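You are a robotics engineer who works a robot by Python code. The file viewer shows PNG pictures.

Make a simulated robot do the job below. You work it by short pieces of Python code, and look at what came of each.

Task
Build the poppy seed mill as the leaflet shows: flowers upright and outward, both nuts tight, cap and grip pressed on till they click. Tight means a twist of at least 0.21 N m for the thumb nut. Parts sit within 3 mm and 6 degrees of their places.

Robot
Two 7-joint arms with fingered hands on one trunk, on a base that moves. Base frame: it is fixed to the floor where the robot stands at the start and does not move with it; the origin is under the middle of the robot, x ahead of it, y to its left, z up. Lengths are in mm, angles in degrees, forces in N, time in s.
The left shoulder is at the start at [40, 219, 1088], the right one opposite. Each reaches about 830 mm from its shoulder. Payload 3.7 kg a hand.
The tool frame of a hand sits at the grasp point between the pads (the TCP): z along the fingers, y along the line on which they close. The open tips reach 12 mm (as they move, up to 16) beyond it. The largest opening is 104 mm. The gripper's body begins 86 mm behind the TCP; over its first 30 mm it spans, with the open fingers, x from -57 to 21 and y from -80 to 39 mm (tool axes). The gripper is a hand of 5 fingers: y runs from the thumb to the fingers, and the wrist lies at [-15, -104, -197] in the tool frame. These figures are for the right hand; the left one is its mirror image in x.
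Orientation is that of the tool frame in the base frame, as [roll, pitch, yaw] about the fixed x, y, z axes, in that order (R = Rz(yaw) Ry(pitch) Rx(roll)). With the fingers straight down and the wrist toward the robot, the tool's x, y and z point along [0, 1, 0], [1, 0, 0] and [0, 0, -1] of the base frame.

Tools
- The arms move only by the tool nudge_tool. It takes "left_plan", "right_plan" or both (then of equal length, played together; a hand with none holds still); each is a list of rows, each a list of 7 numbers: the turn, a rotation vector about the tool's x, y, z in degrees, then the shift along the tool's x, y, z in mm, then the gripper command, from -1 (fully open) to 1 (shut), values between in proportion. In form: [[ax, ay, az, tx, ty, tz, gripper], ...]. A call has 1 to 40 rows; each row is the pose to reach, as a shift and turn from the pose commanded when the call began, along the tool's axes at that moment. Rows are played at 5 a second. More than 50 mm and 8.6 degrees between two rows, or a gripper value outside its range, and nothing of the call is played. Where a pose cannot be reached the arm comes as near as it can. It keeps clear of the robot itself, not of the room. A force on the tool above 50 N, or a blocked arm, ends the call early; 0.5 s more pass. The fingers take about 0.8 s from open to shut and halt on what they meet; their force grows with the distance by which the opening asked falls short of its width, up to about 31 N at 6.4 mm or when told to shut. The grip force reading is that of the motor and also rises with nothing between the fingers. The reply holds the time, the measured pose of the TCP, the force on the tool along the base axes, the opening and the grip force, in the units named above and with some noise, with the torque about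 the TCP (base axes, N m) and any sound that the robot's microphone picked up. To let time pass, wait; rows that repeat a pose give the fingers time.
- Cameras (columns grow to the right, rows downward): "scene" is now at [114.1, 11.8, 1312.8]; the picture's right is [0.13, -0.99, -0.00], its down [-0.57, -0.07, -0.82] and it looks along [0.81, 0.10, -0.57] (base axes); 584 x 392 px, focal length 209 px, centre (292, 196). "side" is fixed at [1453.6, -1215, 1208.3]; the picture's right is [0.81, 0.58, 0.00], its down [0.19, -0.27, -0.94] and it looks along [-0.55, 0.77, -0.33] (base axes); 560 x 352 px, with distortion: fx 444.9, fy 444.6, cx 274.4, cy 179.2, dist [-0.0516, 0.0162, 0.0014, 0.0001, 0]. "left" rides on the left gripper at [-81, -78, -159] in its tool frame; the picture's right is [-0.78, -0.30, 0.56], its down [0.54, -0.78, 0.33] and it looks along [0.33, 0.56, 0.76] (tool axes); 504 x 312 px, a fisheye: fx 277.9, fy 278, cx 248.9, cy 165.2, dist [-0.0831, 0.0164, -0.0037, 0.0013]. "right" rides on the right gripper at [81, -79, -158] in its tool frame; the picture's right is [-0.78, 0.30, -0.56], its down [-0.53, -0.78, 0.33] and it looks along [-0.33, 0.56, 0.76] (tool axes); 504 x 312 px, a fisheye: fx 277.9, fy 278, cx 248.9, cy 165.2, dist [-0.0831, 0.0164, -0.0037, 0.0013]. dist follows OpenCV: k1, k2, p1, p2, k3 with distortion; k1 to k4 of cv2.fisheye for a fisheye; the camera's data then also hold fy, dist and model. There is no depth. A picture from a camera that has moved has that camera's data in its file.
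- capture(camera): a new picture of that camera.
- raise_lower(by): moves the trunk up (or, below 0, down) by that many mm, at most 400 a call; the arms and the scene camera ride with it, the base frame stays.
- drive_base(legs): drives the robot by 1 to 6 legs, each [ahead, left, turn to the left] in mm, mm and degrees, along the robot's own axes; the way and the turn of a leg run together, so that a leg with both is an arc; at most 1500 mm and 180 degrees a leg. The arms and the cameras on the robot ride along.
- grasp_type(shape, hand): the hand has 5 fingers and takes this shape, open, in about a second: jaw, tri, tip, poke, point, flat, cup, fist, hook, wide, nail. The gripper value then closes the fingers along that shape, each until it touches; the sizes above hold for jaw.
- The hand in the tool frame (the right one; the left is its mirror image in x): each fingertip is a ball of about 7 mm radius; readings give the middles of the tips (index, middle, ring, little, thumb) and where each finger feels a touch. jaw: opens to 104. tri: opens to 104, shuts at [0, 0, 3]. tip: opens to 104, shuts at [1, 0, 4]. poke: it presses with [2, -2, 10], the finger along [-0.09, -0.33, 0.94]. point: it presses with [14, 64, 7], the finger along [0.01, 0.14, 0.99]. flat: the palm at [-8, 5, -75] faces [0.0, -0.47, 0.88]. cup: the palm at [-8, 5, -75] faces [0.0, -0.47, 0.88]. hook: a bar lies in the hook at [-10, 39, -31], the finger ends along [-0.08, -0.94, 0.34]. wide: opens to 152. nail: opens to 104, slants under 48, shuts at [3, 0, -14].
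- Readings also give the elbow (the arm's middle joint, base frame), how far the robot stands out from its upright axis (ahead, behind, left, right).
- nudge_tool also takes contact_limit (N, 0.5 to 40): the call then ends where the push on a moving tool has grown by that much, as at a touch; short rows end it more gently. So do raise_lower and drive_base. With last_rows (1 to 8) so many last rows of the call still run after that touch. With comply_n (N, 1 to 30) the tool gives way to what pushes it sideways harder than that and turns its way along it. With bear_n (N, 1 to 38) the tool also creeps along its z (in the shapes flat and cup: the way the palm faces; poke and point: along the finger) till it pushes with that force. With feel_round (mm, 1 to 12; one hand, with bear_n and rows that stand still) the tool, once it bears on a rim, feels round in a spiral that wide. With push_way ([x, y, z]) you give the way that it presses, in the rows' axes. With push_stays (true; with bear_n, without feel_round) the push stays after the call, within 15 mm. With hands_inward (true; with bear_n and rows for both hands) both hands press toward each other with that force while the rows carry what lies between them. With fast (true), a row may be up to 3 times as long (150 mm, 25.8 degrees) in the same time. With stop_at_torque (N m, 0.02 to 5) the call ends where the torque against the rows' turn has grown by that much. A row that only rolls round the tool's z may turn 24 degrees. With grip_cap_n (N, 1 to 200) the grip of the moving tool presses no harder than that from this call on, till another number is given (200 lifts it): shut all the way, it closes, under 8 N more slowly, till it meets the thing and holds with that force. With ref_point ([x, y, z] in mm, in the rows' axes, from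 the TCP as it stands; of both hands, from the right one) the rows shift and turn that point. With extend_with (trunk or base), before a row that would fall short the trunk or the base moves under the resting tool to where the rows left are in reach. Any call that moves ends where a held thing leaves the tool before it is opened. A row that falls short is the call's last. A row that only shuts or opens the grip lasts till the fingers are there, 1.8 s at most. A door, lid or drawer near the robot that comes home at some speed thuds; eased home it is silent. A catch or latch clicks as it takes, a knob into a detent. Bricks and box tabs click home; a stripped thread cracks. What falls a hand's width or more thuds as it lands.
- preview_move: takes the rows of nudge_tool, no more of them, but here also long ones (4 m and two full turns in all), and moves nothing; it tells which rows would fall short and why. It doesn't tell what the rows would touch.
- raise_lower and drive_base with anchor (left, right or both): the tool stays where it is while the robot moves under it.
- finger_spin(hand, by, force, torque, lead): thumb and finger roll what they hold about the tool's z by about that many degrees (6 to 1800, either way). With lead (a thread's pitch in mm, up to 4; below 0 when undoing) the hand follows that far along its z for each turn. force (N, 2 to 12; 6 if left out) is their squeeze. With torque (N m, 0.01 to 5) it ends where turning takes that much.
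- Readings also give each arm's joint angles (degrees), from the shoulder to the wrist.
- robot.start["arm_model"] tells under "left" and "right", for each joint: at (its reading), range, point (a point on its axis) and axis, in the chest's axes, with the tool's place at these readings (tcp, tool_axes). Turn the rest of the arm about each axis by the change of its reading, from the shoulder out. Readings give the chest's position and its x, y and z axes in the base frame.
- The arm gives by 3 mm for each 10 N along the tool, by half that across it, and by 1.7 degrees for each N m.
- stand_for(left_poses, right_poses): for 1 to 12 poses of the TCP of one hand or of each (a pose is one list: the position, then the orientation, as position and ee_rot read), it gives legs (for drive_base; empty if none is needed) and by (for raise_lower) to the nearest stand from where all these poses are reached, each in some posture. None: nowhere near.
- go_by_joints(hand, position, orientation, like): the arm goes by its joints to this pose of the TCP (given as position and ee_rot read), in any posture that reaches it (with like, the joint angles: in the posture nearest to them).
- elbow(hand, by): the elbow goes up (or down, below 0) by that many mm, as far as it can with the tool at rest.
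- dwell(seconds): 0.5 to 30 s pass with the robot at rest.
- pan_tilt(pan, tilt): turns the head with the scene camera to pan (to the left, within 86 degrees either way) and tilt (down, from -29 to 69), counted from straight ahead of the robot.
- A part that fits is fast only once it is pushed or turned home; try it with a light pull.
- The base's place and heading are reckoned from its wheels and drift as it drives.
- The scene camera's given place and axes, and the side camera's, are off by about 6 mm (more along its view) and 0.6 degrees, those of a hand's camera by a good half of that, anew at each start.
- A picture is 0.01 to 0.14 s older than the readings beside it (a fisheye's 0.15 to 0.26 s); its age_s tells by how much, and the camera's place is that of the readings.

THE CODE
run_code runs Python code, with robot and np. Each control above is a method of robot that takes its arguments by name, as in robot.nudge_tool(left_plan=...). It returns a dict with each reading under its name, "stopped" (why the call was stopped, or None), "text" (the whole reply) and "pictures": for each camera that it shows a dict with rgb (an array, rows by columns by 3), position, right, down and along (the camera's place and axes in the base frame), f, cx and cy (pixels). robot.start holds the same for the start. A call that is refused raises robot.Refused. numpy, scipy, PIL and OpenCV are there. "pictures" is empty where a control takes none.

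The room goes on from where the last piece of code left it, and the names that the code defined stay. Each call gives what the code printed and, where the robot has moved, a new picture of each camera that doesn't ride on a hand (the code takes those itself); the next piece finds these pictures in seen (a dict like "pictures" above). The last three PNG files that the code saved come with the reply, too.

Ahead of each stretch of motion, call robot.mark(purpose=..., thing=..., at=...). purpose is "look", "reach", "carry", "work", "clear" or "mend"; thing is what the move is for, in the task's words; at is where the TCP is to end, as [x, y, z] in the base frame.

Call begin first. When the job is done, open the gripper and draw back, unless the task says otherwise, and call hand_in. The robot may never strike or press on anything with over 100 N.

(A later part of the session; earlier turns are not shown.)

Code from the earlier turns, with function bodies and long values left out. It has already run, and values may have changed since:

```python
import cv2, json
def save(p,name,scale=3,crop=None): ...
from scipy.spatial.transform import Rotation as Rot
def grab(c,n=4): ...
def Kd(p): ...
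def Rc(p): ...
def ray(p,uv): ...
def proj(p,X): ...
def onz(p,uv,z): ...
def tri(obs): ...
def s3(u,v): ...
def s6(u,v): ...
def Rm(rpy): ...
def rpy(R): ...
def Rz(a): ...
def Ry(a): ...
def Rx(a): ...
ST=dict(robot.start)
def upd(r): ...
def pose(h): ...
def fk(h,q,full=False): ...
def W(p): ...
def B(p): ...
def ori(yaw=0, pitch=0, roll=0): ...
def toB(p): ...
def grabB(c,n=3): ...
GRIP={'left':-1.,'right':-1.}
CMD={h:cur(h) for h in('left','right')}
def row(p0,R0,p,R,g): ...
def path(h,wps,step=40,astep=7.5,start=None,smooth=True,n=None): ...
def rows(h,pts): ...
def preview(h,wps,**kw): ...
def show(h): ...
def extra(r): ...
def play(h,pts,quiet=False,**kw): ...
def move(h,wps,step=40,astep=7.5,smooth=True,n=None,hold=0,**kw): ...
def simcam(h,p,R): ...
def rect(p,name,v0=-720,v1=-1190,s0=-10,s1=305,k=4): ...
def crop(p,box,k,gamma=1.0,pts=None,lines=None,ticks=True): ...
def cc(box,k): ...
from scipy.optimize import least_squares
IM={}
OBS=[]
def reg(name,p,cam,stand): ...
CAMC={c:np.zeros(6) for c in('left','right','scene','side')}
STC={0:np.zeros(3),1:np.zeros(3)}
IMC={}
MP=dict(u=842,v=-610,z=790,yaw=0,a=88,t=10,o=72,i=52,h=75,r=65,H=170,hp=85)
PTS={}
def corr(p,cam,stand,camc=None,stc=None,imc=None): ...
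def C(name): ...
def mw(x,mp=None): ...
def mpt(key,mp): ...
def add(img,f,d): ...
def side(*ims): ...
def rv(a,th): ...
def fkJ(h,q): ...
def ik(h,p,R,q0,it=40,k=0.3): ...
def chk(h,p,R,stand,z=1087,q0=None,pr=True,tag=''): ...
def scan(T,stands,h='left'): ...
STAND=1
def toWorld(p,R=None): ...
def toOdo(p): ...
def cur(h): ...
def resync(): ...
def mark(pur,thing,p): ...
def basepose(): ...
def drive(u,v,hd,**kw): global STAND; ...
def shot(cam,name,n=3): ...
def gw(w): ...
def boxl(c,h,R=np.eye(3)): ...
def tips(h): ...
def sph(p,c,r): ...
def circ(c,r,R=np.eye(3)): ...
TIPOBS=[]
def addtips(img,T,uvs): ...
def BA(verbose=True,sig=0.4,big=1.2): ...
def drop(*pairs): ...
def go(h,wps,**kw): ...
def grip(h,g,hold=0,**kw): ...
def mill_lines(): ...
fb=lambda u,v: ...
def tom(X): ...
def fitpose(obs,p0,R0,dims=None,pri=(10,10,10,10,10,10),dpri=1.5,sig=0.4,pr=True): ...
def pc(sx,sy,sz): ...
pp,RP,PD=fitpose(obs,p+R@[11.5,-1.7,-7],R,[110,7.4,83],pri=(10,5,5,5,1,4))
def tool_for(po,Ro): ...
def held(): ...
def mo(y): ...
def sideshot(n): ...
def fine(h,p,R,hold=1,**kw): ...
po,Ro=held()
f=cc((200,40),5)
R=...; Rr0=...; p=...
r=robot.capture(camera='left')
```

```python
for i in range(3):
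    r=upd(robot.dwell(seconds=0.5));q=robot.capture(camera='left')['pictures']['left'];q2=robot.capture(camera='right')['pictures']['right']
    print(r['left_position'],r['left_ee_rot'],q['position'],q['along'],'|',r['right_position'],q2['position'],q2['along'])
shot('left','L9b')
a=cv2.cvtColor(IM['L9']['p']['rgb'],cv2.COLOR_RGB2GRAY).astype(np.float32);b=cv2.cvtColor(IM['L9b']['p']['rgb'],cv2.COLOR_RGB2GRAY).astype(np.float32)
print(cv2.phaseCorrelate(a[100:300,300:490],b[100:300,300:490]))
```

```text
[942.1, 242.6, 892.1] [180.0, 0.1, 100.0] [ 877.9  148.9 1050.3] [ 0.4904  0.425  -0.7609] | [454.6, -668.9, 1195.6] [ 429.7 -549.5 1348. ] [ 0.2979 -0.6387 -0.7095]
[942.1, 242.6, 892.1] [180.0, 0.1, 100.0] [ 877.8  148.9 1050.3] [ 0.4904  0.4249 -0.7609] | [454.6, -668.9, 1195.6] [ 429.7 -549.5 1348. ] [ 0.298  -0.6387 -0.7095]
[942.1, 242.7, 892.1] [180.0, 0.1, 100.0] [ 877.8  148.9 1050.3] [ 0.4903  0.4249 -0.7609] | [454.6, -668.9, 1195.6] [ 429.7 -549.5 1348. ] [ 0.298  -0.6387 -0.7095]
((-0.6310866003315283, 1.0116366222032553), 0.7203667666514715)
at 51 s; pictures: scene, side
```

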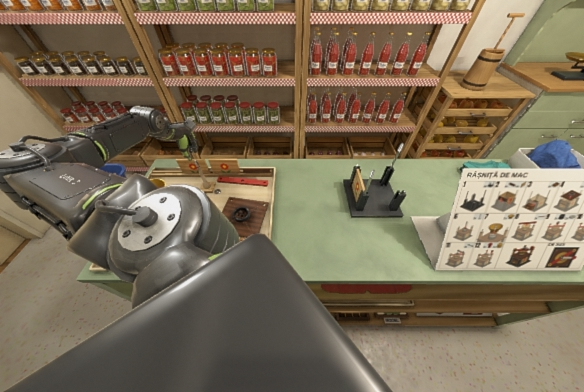

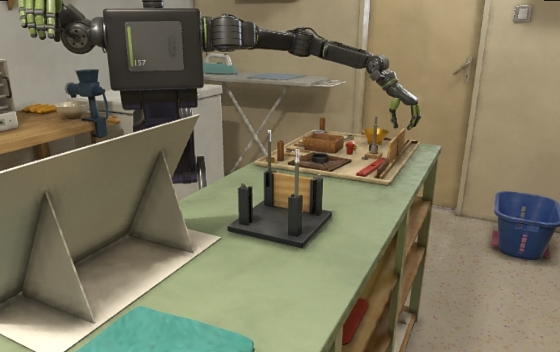

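```python
CT={}
def orth(R):
    U,_,Vt=np.linalg.svd(R);return U@Vt
for h in('left','right'):
    c=robot.capture(camera=h)['pictures'][h];p,R=pose(h)
    CT[h]=(R.T@(np.array(c['position'])-p),R.T@orth(Rc(c)));print(CT[h][0])
def tcp_from(h,c):
    R=orth(Rc(c))@CT[h][1].T;return np.array(c['position'])-R@CT[h][0],R
def sense(h):
    c=robot.capture(camera=h)['pictures'][h];p,R=tcp_from(h,c)
    ST[h+'_position']=p.tolist();ST[h+'_ee_rot']=rpy(R).tolist()
def shot(cam,name,n=3):
    p=grabB(cam,n);reg(name,p,cam,None if cam=='side' else STAND)
    if cam in('left','right'): IM[name]['tcp']=tcp_from(cam,p);sense(cam)
    return C(name)
# redo the fingertip ties with the camera-derived hand pose
old=list(TIPOBS);TIPOBS.clear()
for n,X,uv in old:
    p,R=IM[n]['tcp'];t=R.T@(X-p);p2,R2_=tcp_from('left',IM[n]['p']);TIPOBS.append((n,p2+R2_@t,uv))
for n,e in IM.items():
    if e['cam'] in CT: e['tcp']=tcp_from(e['cam'],e['p'])
f=cc((170,60),5);dl=np.array([-0.63,1.01])
add('L9b',lambda u,v:np.array(f(u,v))+dl,dict(fl2=(566,903),fl3=(1195,517),brL=(1191,767),brM=(1560,548),wa2=(1317,1062),p2TR=(770,678),p3TL=(856,622),p3TR=(1431,217),blkBL=(915,1050),blkFR=(1252,1143),blkBR=(1152,910),railTL=(1457,318)))
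addtips('L9b',[[-5.9,22.0,4.0],[11.0,22.0,4.1],[0.2,-22.6,3.1]],[f(423,635),f(331,692),f(490,922)])
import re
LOOSE={'L3':3,'L4':2.5,'R4':3,'L7':2.5,'R3':3,'R2':3}
_ls=least_squares
src=None
```

```text
[ -81.48537667  -79.61133758 -158.058022  ]
[  81.11701066  -77.70293716 -159.63838554]
at 51 s; pictures: none, as the robot has not moved
```

```python
def BA(verbose=True,sig=0.4,big=1.2):
    imgs=sorted({o[0] for o in OBS});cams=list(CAMC);sts=[s for s in STC if s!=1];mk=list(MP)
    free=sorted({o[1] for o in OBS if ',' not in o[1]})
    free=[k for k in free if sum(o[1]==k for o in OBS)>=2]
    for k in free:
        if k not in PTS: PTS[k]=tri([(C(o[0]),o[2]) for o in OBS if o[1]==k])[0]
    by={n:[o for o in OBS if o[0]==n and (',' in o[1] or o[1] in free)] for n in imgs}
    imgs=[n for n in imgs if by[n]]
    x0=np.concatenate([CAMC[c] for c in cams]+[STC[s] for s in sts]+[[MP[k] for k in mk]]+[IMC.get(n,np.zeros(6)) for n in imgs]+[PTS[k] for k in free])
    def un(x):
        i=0;cc_={};sc={1:np.zeros(3)};ic={};pt={}
        for c in cams: cc_[c]=x[i:i+6];i+=6
        for s in sts: sc[s]=x[i:i+3];i+=3
        mp=dict(zip(mk,x[i:i+len(mk)]));i+=len(mk)
        for n in imgs: ic[n]=x[i:i+6];i+=6
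        for k in free: pt[k]=x[i:i+3];i+=3
        return cc_,sc,mp,ic,pt
    pri=dict(left=[.25]*3+[2]*3,right=[.25]*3+[2]*3,scene=[.4]*3+[4,4,6],side=[.8]*3+[15]*3)
    MP0=dict(MP);ST0=dict(STC);UV={n:np.array([o[2] for o in by[n]]) for n in imgs}
    code={o[1]:compile('('+o[1]+')','k','eval') for o in OBS if ',' in o[1]}
    tim=sorted({t[0] for t in TIPOBS});memo={}
    def res(x,det=False):
        cc_,sc,mp,ic,pt=un(x);r=[];D={}
        key=tuple(mp.values())
        if memo.get('k')!=key:
            Q=Rz(mp['yaw']);o_=np.array([mp['u'],mp['v'],mp['z']])
            memo['k']=key;memo['m']={k:Q@np.array(eval(c,{},mp),float)+o_ for k,c in code.items()}
        pt2={**memo['m'],**pt}
        for n in imgs:
            e=IM[n];X=np.array([pt2[o[1]] for o in by[n]])
            kk=(cc_[e['cam']].tobytes(),ic[n].tobytes(),b'' if e['stand'] is None else sc[e['stand']].tobytes(),X.tobytes())
            if n in memo and memo[n][0]==kk: d=memo[n][1]
            else:
                d=proj(corr(e['p'],e['cam'],e['stand'],cc_,sc,ic[n]),X)-UV[n];memo[n]=(kk,d)
            D[n]=d
            d=d.ravel()/sig;r.append(np.sign(d)*np.sqrt(4*(np.sqrt(1+d*d/2)-1)))
            r.append(ic[n]/([.05]*3+[.3]*3)/LOOSE.get(n,1))
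        for n in tim:
            e=IM[n];T=[t for t in TIPOBS if t[0]==n];kk=cc_[e['cam']].tobytes()
            if 't'+n in memo and memo['t'+n][0]==kk: d=memo['t'+n][1]
            else:
                d=proj(corr(e['p'],e['cam'],None,cc_),np.array([t[1] for t in T]))-np.array([t[2] for t in T]);memo['t'+n]=(kk,d)
            r.append(d.ravel()/1.0)
            if det and verbose: print('tips',n,d.mean(0).round(1),end=' ')
        if det: return D
        for c in cams: r.append(cc_[c]/pri[c])
        for s in sts: r.append((sc[s]-ST0[s])/[40,40,4])
        r.append([(mp[k]-MP0[k])/50 for k in mk])
        return np.concatenate(r)
    s=least_squares(res,x0,method='lm',max_nfev=15*len(x0))
    cc_,sc,mp,ic,pt=un(s.x);CAMC.update(cc_)
    old={h:(toOdo(CMD[h][0]),Rz(-STC[STAND][2])@CMD[h][1]) for h in CMD}
    STC.update(sc);MP.update(mp);IMC.update(ic);PTS.update(pt)
    for h in CMD: CMD[h]=toWorld(*old[h])
    if verbose:
        D=res(s.x,True)
        print('\nrms',{n:round(float(np.sqrt((d**2).mean())),2) for n,d in D.items()})
        for n in imgs:
            for o,d in zip(by[n],D[n]):
                if np.abs(d).max()>big: print('  big',n,o[1],d.round(1))
        print('MP',{k:round(float(v),1) for k,v in MP.items()})
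        print('cam',{k:v.round(2).tolist() for k,v in CAMC.items() if k=='left'},'st',STC[STAND].round(2))
drop(('L6','i,-i,0'));BA()
print({n:IMC[n].round(2).tolist() for n in IMC if n[0]=='L'})
for k in 'fl2 fl3 p2TL p2TR p3TL p3TR railTL railTR shaft'.split(): print(k,PTS[k].round(1))
show('left')
```

```text
tips L3 [ 0.1 -0. ] tips L4 [0.3 0.1] tips L9b [-0.5 -0.1] 
rms {'D': 0.29, 'L0': 0.29, 'L1': 0.36, 'L2': 0.38, 'L3': 0.34, 'L4': 0.18, 'L6': 0.48, 'L8': 0.36, 'L9b': 0.15, 'R0': 0.2, 'R1': 0.36, 'R4': 0.4, 'S0': 0.28, 'S1': 0.33}
MP {'u': 838.1, 'v': -600.1, 'z': 795.2, 'yaw': -0.2, 'a': 89.1, 't': 12.4, 'o': 70.5, 'i': 49.1, 'h': 84.6, 'r': 63.0, 'H': 186.9, 'hp': 95.4}
cam {'left': [-0.11, -0.25, 0.08, -1.18, -0.58, 2.03]} st [-1.73  0.18 -0.53]
{'L1': [-0.03, 0.01, 0.03, -0.06, 0.13, -0.09], 'L0': [0.05, 0.0, -0.04, -0.04, -0.16, -0.12], 'L2': [-0.02, -0.06, -0.0, -0.24, 0.09, -0.04], 'L3': [-0.02, 0.06, -0.05, 0.61, -0.13, -0.43], 'L4': [-0.02, 0.03, -0.06, 0.06, 0.01, 0.07], 'L6': [0.01, 0.01, 0.01, 0.16, 0.03, 0.14], 'L8': [-0.01, 0.02, 0.01, 0.1, -0.09, 0.1], 'L9b': [0.01, -0.0, 0.01, -0.02, -0.02, 0.05]}
fl2 [961.6  88.  836.8]
fl3 [961.6 -36.8 835.8]
p2TL [966.1 142.7 869.6]
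p2TR [966.2  32.6 868.8]
p3TL [966.1  17.8 869.3]
p3TR [964.2 -91.4 870.8]
railTL [ 965.9 -106.8  819.2]
railTR [ 965.4 -215.8  819.9]
shaft [890.4  25.8 928.7]
left t 50.8 pos [970.9  77.4 892.1] err [ 4.4  2.6 -0.9] rot err [-0.1  0.   0.1] F [-0.2 -0.5  0.2] T [-0.02  0.01 -0.01] w 28.6 gf 0.0 q [100.4, 120.4, -110.7, 72.6, 83.2, -40.4, 8.4]
at 51 s; pictures: none, as the robot has not moved
```

```python
CT['left']=(np.array([-81,-78.4,-158.6]),CT['left'][1]@Rot.from_rotvec(np.radians([-0.07,0.03,0.04])).as_matrix())
CT['right']=(np.array([81,-78.6,-158.4]),CT['right'][1])
old=list(TIPOBS);TIPOBS.clear()
for n,X,uv in old:
    p,R=IM[n]['tcp'];t=R.T@(X-p);p2,R2_=tcp_from('left',IM[n]['p']);TIPOBS.append((n,p2+R2_@t,uv))
for n,e in IM.items():
    if e['cam'] in CT: e['tcp']=tcp_from(e['cam'],e['p'])
BA();sense('left')
_play=play
def play(h,pts,quiet=False,**kw):
    for i in range(0,len(pts),40):
        ch=pts[i:i+40]
        r=upd(robot.nudge_tool(**{h+'_plan':rows(h,ch)},**kw));sense(h)
        GRIP[h]=ch[-1][2]
        special=any(k in kw for k in('bear_n','comply_n','feel_round','extend_with','ref_point'))
        if r['stopped'] or special or np.linalg.norm(cur(h)[0]-ch[-1][0])>10: CMD[h]=cur(h)
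        else: CMD[h]=(ch[-1][0],ch[-1][1])
        if r['stopped']: break
    if not quiet: show(h)
    extra(r)
    return r
def extra(r):
    skip=['t:','left_position','left_ee_rot','left_wrist','left_grip','left_shape','left_fingertips','left_joint','left_elbow','right_position','right_ee_rot','right_wrist','right_grip','right_shape','right_fingertips','right_joint','right_elbow','trunk travel','robot x','stands out','chest','head pan','right_mean force']
    ls=[l[:230] for l in r['text'].split('\n') if not any(l.startswith(k) for k in skip)]
    if ls: print('  |',' | '.join(ls))
pc2=(PTS['p2TL']+PTS['p2TR'])/2;pc2[0]=(pc2[0]+PTS['fl2'][0]+3.7)/2;print(pc2)
HELD=dict(p=np.array([11,-1.2,-7.]),R=Rot.from_rotvec(np.radians([0,0,-2.0])).as_matrix())
pt,Rt=tool_for(pc2,ori(0))
CMD['left']=cur('left')
move('left',[(pt+[0,0,14],Rt),(pt,Rt,gw(24))],step=10,contact_limit=6)
e=cur('left')[0]-pt
if abs(e[0])<1.8:
    grip('left',1,grip_cap_n=22)
    mark('carry','flower panel',mw([60,11,77]))
    move('left',[(pt+[0,0,22],Rt)],step=12)
```

```text
tips L3 [0.2 0. ] tips L4 [0.4 0.2] tips L9b [-0.4 -0.1] 
rms {'D': 0.29, 'L0': 0.29, 'L1': 0.36, 'L2': 0.38, 'L3': 0.34, 'L4': 0.18, 'L6': 0.48, 'L8': 0.36, 'L9b': 0.15, 'R0': 0.2, 'R1': 0.36, 'R4': 0.4, 'S0': 0.27, 'S1': 0.33}
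MP {'u': 837.5, 'v': -599.9, 'z': 794.3, 'yaw': -0.2, 'a': 89.1, 't': 12.4, 'o': 70.5, 'i': 49.1, 'h': 84.5, 'r': 63.0, 'H': 186.8, 'hp': 95.3}
cam {'left': [-0.13, -0.27, 0.07, -0.23, 0.06, 2.49]} st [-2.2  -0.33 -0.52]
[964.54737835  87.10798575 868.35842409]
left t 52.6 pos [965.4  75.1 860. ] err [ 0.  -0.9 -1.3] rot err [-0.2  0.  -0.3] F [ 0.  -0.5  0.3] T [ 0.02 -0.01 -0.03] w 26.0 gf 0.0 q [103.6, 120.2, -117.2, 70.6, 86.2, -36.3, 3.7]
  | left joints allow a turn about the tool's z of: [50.0, 0.0]
left t 54.2 pos [965.3  75.7 861.3] err [-0.  -0.4 -0.1] rot err [ 0.  -0.  -0.5] F [1.3 0.1 0.6] T [ 0.06 -0.   -0.18] w 2.3 gf 22.3 q [103.6, 120.3, -117.2, 70.6, 86.3, -36.3, 3.4]
  | left_mean force: [0.16, 0.12, 0.31] | left_touch: [[-5.5, 2.9, 4.5], [10.5, 1.8, 4.8], [27.2, 0.2, 1.6], [42.0, -0.1, -9.3], [-0.7, -6.3, 1.5]] | left joints allow a turn about the tool's z of: [50.0, 0.0]
left t 55.1 pos [963.9  76.7 884.6] err [-1.5  0.6  1.3] rot err [-0.1 -0.1 -0.2] F [ 0.5 -0.3 -0.6] T [-0.01 -0.02  0.02] w 1.3 gf 21.8 q [100.9, 121.0, -112.0, 72.7, 85.5, -39.3, 4.6]
  | left_touch: [[-5.3, 3.6, 3.8], [9.6, 0.9, 2.5], [25.4, -2.2, 0.6], -, [0.6, -4.9, 3.2]] | left joints allow a turn about the tool's z of: [50.0, -130.0]
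at 55 s; pictures: scene, side
```

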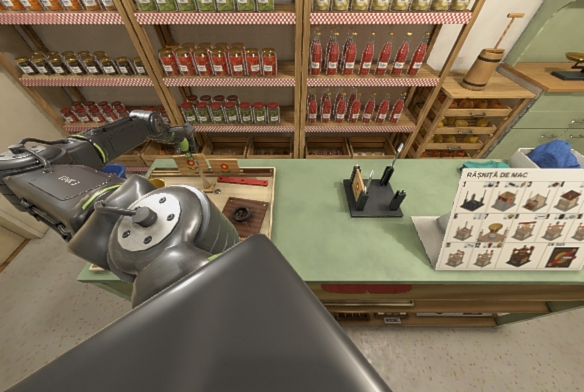

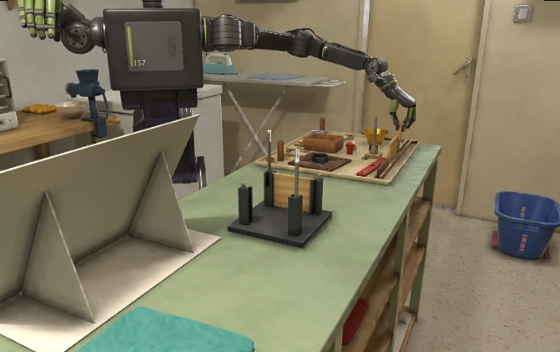

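```python
move('left',[([968,60,1010],ori(-10)),([900,-170,1040],ori(-80))],step=45)
drive(243,-480,-52);sense('left');resync()
wp=[([890,-440,1020],ori(-135)),([900,-560,990],ori(-188))]
r=preview('left',wp+[([899,-588,965],ori(-190)),([899,-588,872],ori(-190))])
print(ST['left_fingertips'],B(ST['chest position']))
```

```text
left t 59.2 pos [ 896.4 -170.3 1040.3] err [-3.6 -0.3  0.3] rot err [-0.1  0.2 -0.1] F [-1.  -0.  -0.9] T [0.   0.01 0.01] w 1.0 gf 21.9 q [103.1, 107.9, -89.4, 86.7, 113.0, -78.2, -49.2]
  | left_touch: [[-2.4, 4.1, 4.7], [9.6, 0.4, 4.1], [25.7, -3.4, -1.3], -, [2.0, -4.9, 3.1]] | left joints allow a turn about the tool's z of: [60.0, -130.0]
  | left_touch: [[-8.3, 2.6, 4.7], [10.4, 0.7, 4.0], [27.6, -0.1, -0.5], -, [1.6, -5.8, 3.1]]
stand 3 [ 242.7 -480.4  -51.8] None
18 rows: left hand would fall short: row 17, 18 (row 17: joint 3, 6 at its end (1 is at the shoulder); short by 14.0 mm and 0.0 degrees; no clear posture reaches the last pose from here; it does with the base 100.0 mm ahead and 0.0 to the left; it does with the tool turned by [0.0, -15.0, 0.0] degrees about the base axes; with extend_with the robot looks for a place from which the rows are in reach)
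left fingertips at the last pose, as now bent (base frame): [[981.0, -416.0, 868.0], [982.0, -436.0, 868.0], [983.0, -452.0, 872.0], [986.0, -467.0, 885.0], [999.0, -425.0, 869.0]]
[[-8.1, 7.3, 4.1], [11.9, 5.9, 4.1], [28.2, 4.7, -0.3], [43.3, 1.8, -12.9], [1.5, -10.7, 3.0]] [ 247.25077878 -483.13404185 1193.4       ]
at 61 s; pictures: scene, side
```

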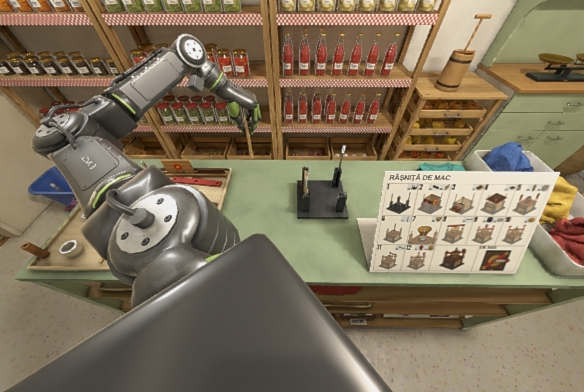

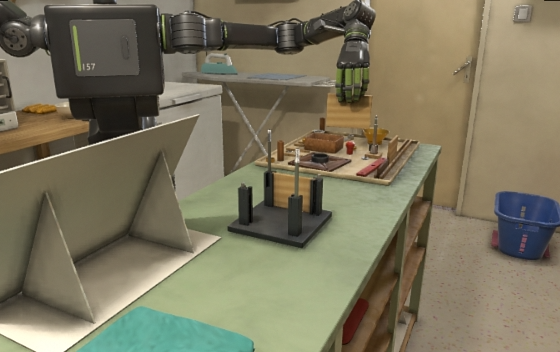

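```python
f=cc((0,0),3)
print('bench top edge',onz(C('L2'),[f(1247,200),f(1250,420),f(1230,650),f(1170,920)],782).round())
for z in(100,200,300): print(z,'shelf',onz(C('L2'),[f(1262,300),f(1250,640),f(1200,860)],z).round()[:,0],'base',onz(C('L2'),[f(1208,915),f(1235,850),f(1275,795),f(1340,757),f(1420,735)],z).round()[:,0])
M=np.array([837.5,-600,-6.])
T3=[('R',M+[11,-60,877],86),('Rup',M+[11,-60,975],86),('B',M+[60,11,877],-186),('Bup',M+[60,11,975],-186),('p3',[965,-48,861],0),('rail',[965,-172,815],0),('railin',M+[-60,-11,877],0)]
scan(T3,[((u,v,hd),z) for u,v,hd in[(243,-480,-52),(255,-520,-52),(255,-540,-52),(255,-500,-58),(255,-560,-48)] for z in(1190,)])
shot('left','L10');crop(C('L10'),(150,60,504,312),4,0.8).save('a.png')
```

```text
bench top edge [[ 524. -911.  782.]
 [ 531. -714.  782.]
 [ 533. -553.  782.]
 [ 532. -373.  782.]]
100 shelf [527. 527. 537.] base [499. 486. 443. 349. 215.]
200 shelf [526. 526. 535.] base [500. 488. 449. 362. 239.]
300 shelf [525. 525. 533.] base [501. 490. 454. 375. 263.]
(243, -480, -52) 1190 R 12 | Rup 10 | B X7 | Bup X6 | p3 22 | rail 43 | railin 24
(255, -520, -52) 1190 R 6 | Rup 7 | B 10 | Bup 5 | p3 23 | rail 29 | railin 17
(255, -540, -52) 1190 R 4 | Rup 6 | B 11 | Bup 6 | p3 25 | rail 22 | railin 15
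(255, -500, -58) 1190 R 3 | Rup 5 | B 12 | Bup 7 | p3 17 | rail 41 | railin 15
(255, -560, -48) 1190 R 6 | Rup 8 | B 10 | Bup 5 | p3 27 | rail 23 | railin 15
at 61 s; pictures: a.png
```

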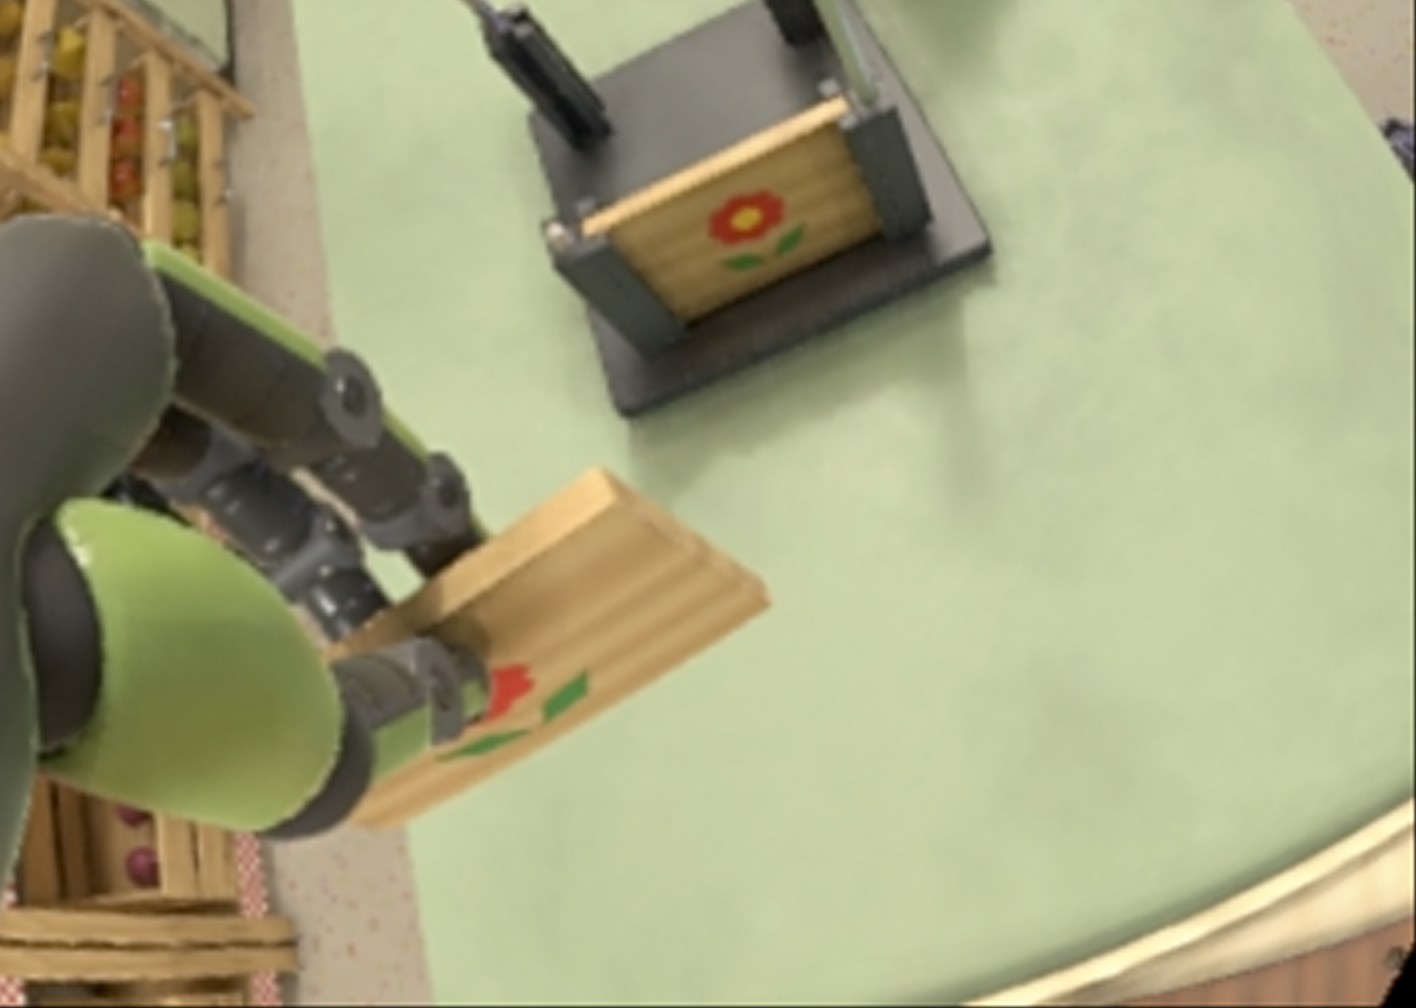

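```python
f=cc((150,60),4)
add('L10',f,{'a,a,0':(622,407),'-a,a,0':(991,243),'a,-a,0':(527,116),'-o,o,h':(892,107),'-o,o,0':(932,224),'i,o,0':(688,337),'o,o,0':(650,357),'r,r,hp':(553,232),'i,-i,0':(613,132),'o,-i,0':(580,150)})
BA();print(np.round(basepose(),1))
drive(250,-540,-52);sense('left');resync()
wp=[([895,-490,1010],ori(-135)),([902,-570,985],ori(-185))]
r=preview('left',wp+[([899,-588,965],ori(-186)),([899,-588,870],ori(-186))])
if 'every row' in r['text']:
    move('left',wp,step=40,hold=3);print(ST['left_fingertips'])
    shot('left','L11');sideshot('D4')
    crop(C('L11'),(190,40,470,312),5,0.7,lines=mill_lines()).save('a.png');crop(C('D4'),(260,105,350,215),11,.75).save('b.png')
```

```text
tips L3 [0.2 0. ] tips L4 [0.4 0.2] tips L9b [-0.4 -0.1] 
rms {'D': 0.29, 'L0': 0.29, 'L1': 0.36, 'L10': 0.67, 'L2': 0.38, 'L3': 0.34, 'L4': 0.18, 'L6': 0.49, 'L8': 0.37, 'L9b': 0.15, 'R0': 0.2, 'R1': 0.36, 'R4': 0.4, 'S0': 0.27, 'S1': 0.33}
  big L10 a,a,0 [-1.5  0.8]
  big L10 o,o,0 [-1.6 -0.1]
MP {'u': 837.2, 'v': -599.8, 'z': 794.3, 'yaw': -0.2, 'a': 89.0, 't': 12.3, 'o': 70.4, 'i': 49.1, 'h': 84.6, 'r': 63.0, 'H': 186.9, 'hp': 95.4}
cam {'left': [-0.14, -0.28, 0.09, -0.17, 0.01, 2.42]} st [-3.95 -1.23 -0.39]
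[ 242.7 -481.3  -51.7]
  | left_touch: [[-7.7, 3.9, 4.1], [11.2, 0.7, 2.7], [26.6, -1.9, -1.2], -, [-0.6, -4.8, 2.8]]
stand 4 [ 247.5 -545.9  -52. ] None
18 rows: every row is in reach
left fingertips at the last pose, as now bent (base frame): [[979.0, -418.0, 866.0], [982.0, -436.0, 866.0], [986.0, -452.0, 871.0], [988.0, -467.0, 883.0], [997.0, -421.0, 867.0]]
left t 67.6 pos [ 900.5 -564.9  984.7] err [-1.5  5.1 -0.3] rot err [ 0.1 -0.2 -0. ] F [ 0.4  0.4 -1.1] T [-0.02 -0.01 -0.02] w 0.0 gf 21.5 q [93.9, 58.8, -101.1, 46.7, 118.7, -115.6, -141.4]
  | left_mean force: [-0.37, 0.26, -0.62] | left_touch: [[-4.0, 2.9, 4.7], [9.6, -0.4, 2.9], [26.1, -3.9, -0.6], -, [-0.2, -6.2, 3.4]] | left joints allow a turn about the tool's z of: [30.0, -300.0]
[[-2.5, 7.9, 3.9], [10.7, 4.7, 4.1], [27.2, 2.2, -0.6], [43.3, 1.8, -12.9], [-0.9, -9.6, 2.9]]
at 68 s; pictures: scene, side, a.png, b.png
```

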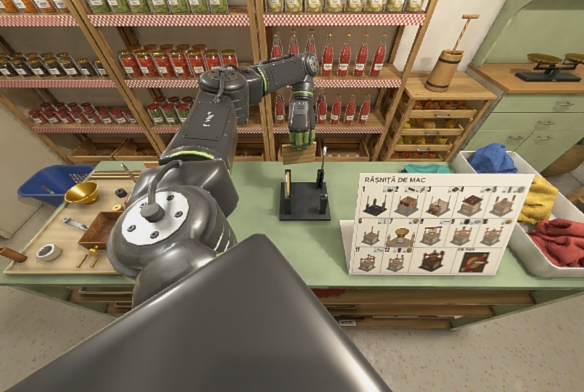

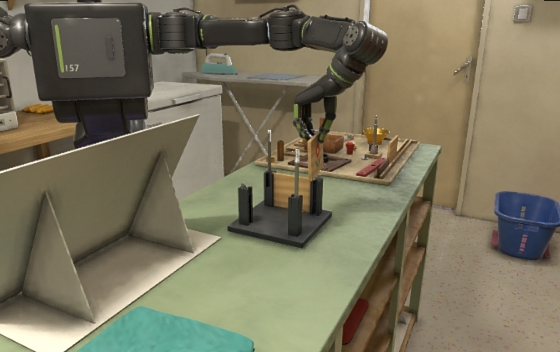

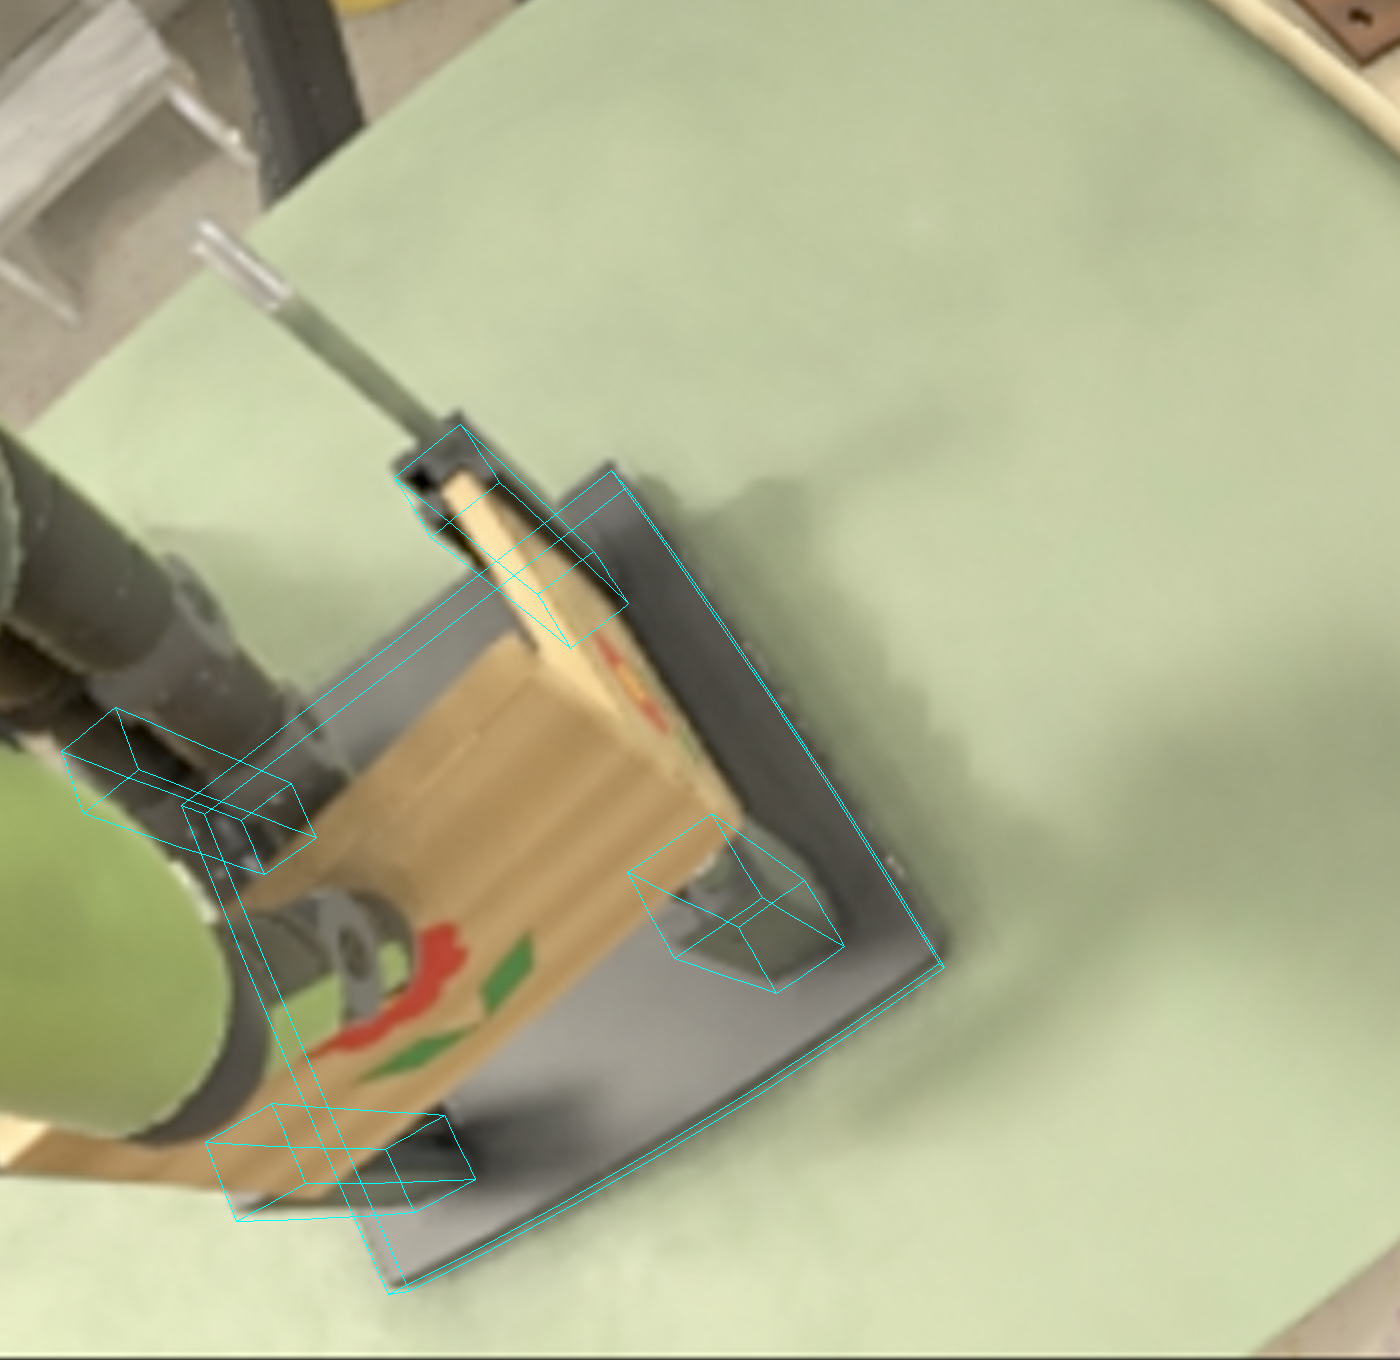

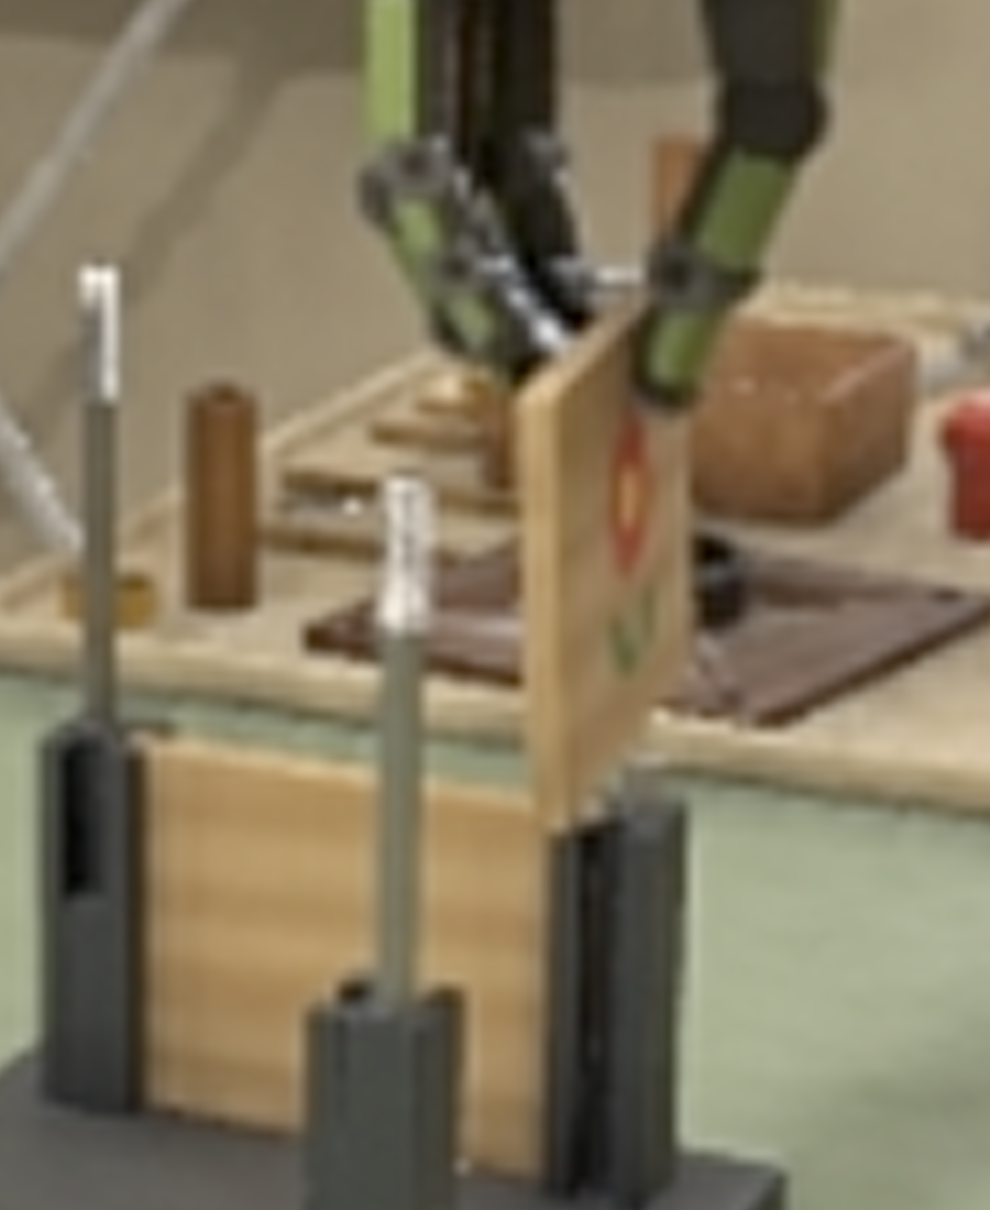

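```python
ims=[]
for i in range(4):
    r=upd(robot.dwell(seconds=0.5));print(r['left_fingertips'],r['left_gripper_force'])
    c=shot('left','tmp',1);ims.append(crop(c,(190,140,360,300),2.8,0.8))
side(*ims).save('a.png')
```

```text
[[-2.5, 7.9, 3.9], [11.3, 5.0, 3.0], [27.2, 2.2, -0.6], [43.3, 1.8, -12.9], [-0.9, -9.6, 2.9]] 21.8
[[-2.5, 7.9, 3.9], [11.3, 5.0, 3.0], [27.8, 1.9, 0.5], [43.3, 1.8, -12.9], [-0.5, -10.1, 3.2]] 22.3
[[-2.5, 7.9, 3.9], [11.3, 5.0, 3.0], [27.8, 1.9, 0.5], [43.3, 1.8, -12.9], [-0.5, -10.1, 3.2]] 21.5
[[-9.9, 5.0, 3.3], [10.8, 4.4, 4.4], [26.8, 4.6, -0.4], [43.3, 1.8, -12.9], [-0.2, -11.8, 2.6]] 22.2
at 70 s; pictures: scene, side, a.png
```

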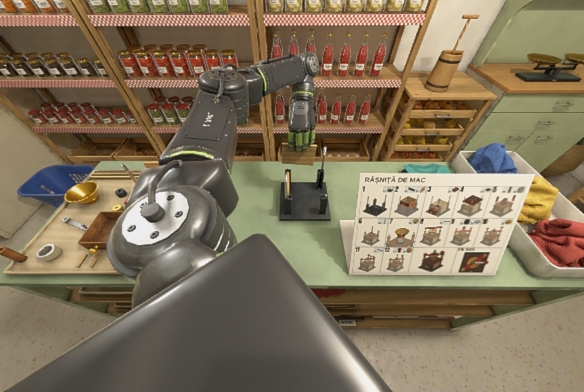

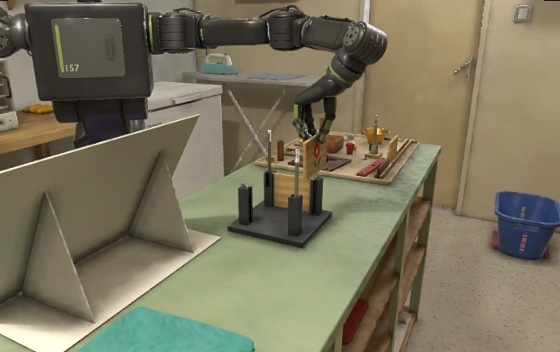

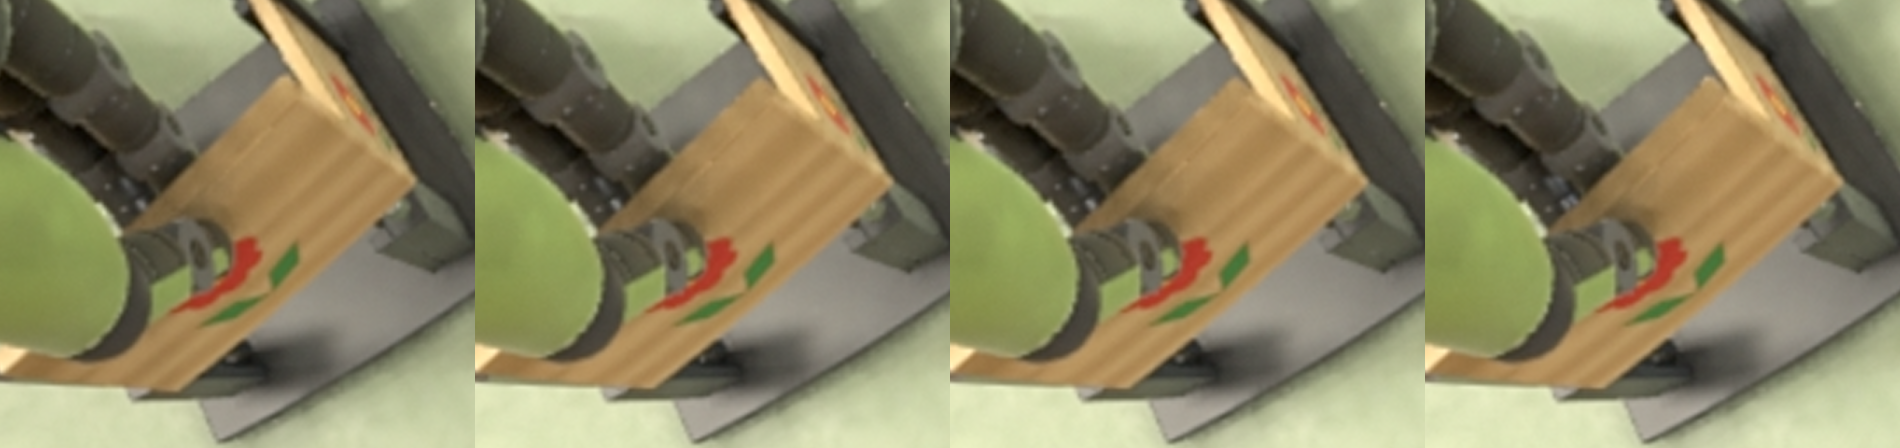

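```python
grip('left',1,hold=2,grip_cap_n=10);print(ST['left_fingertips'])
ims=[]
for i in range(4):
    r=upd(robot.dwell(seconds=1.0));print(r['left_fingertips'],r['left_gripper_force'])
    c=shot('left','tmp',1);ims.append(crop(c,(190,140,360,300),2.8,0.8))
side(*ims).save('a.png')
```

```text
left t 70.7 pos [ 901.5 -567.8  984.1] err [-0.5  2.2 -0.9] rot err [ 0.  -0.3  0. ] F [ 0.2 -0.2 -0.7] T [ 0.04 -0.01  0.04] w 2.3 gf 10.1 q [93.8, 58.9, -101.0, 46.9, 118.7, -115.4, -141.2]
  | left_mean force: [0.09, -0.15, -0.41] | left_touch: [[-6.5, 2.4, 4.3], [10.1, 0.7, 4.0], [27.2, -1.0, -0.5], -, [2.1, -7.6, 3.1]] | left joints allow a turn about the tool's z of: [30.0, -300.0]
[[-5.4, 6.9, 3.9], [11.1, 5.9, 4.7], [28.2, 4.6, 0.1], [43.3, 1.8, -12.9], [1.6, -12.2, 3.1]]
[[-5.9, 7.1, 3.7], [11.1, 5.9, 4.7], [28.2, 4.6, 0.1], [43.3, 1.8, -12.9], [1.0, -11.5, 2.6]] 10.3
[[-5.9, 7.1, 3.7], [11.1, 5.9, 4.7], [28.2, 4.6, 0.1], [43.3, 1.8, -12.9], [0.2, -13.1, 2.1]] 9.6
[[-5.9, 7.1, 3.7], [11.1, 5.9, 4.7], [28.2, 4.6, 0.1], [43.3, 1.8, -12.9], [0.2, -13.1, 2.1]] 10.6
[[-5.9, 7.1, 3.7], [11.1, 5.9, 4.7], [28.2, 4.6, 0.1], [43.3, 1.8, -12.9], [0.2, -13.1, 2.1]] 9.6
at 75 s; pictures: scene, side, a.png
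```

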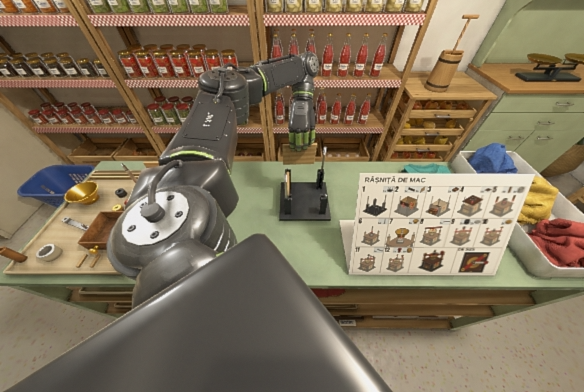

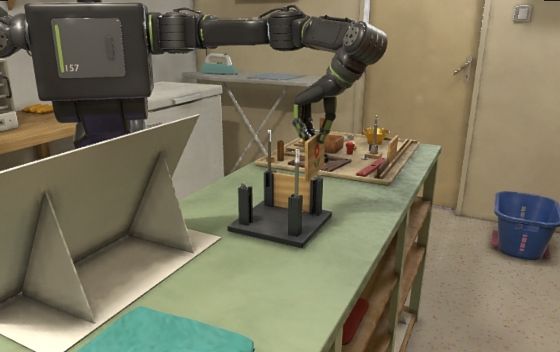

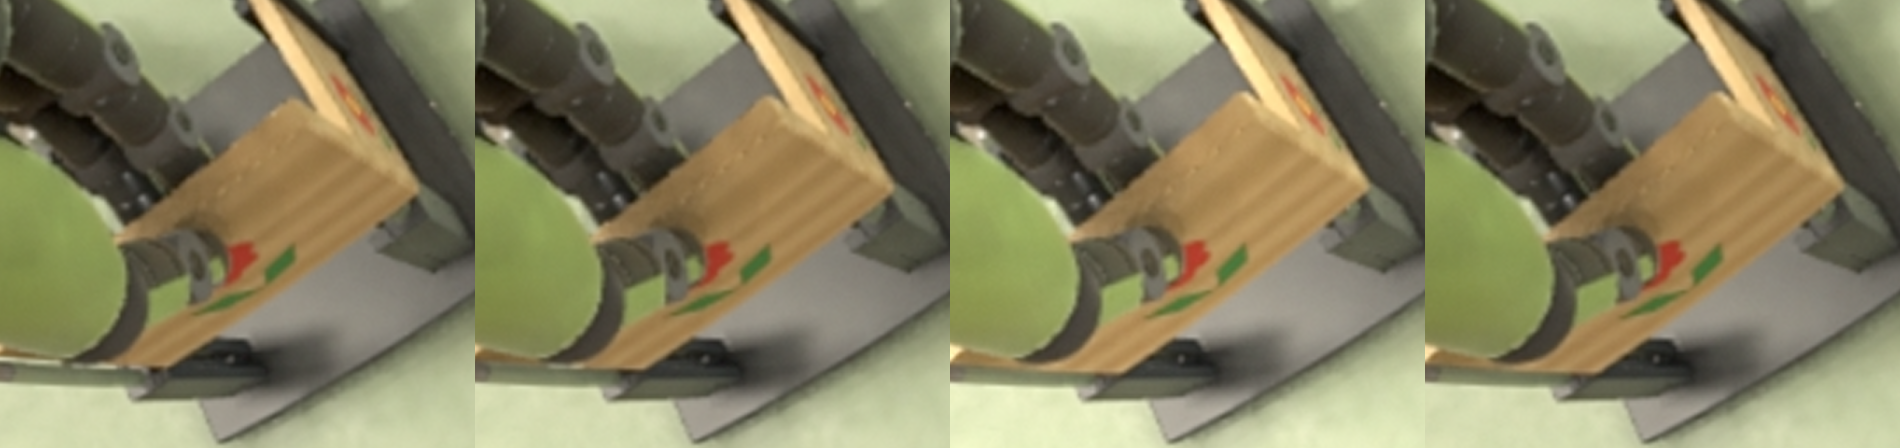

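```python
shot('left','L12');sideshot('D5')
crop(C('L12'),(185,75,395,305),7,0.7).save('a.png');crop(C('D5'),(295,120,340,190),16,.75).save('b.png')
```

```text
at 75 s; pictures: a.png, b.png
```

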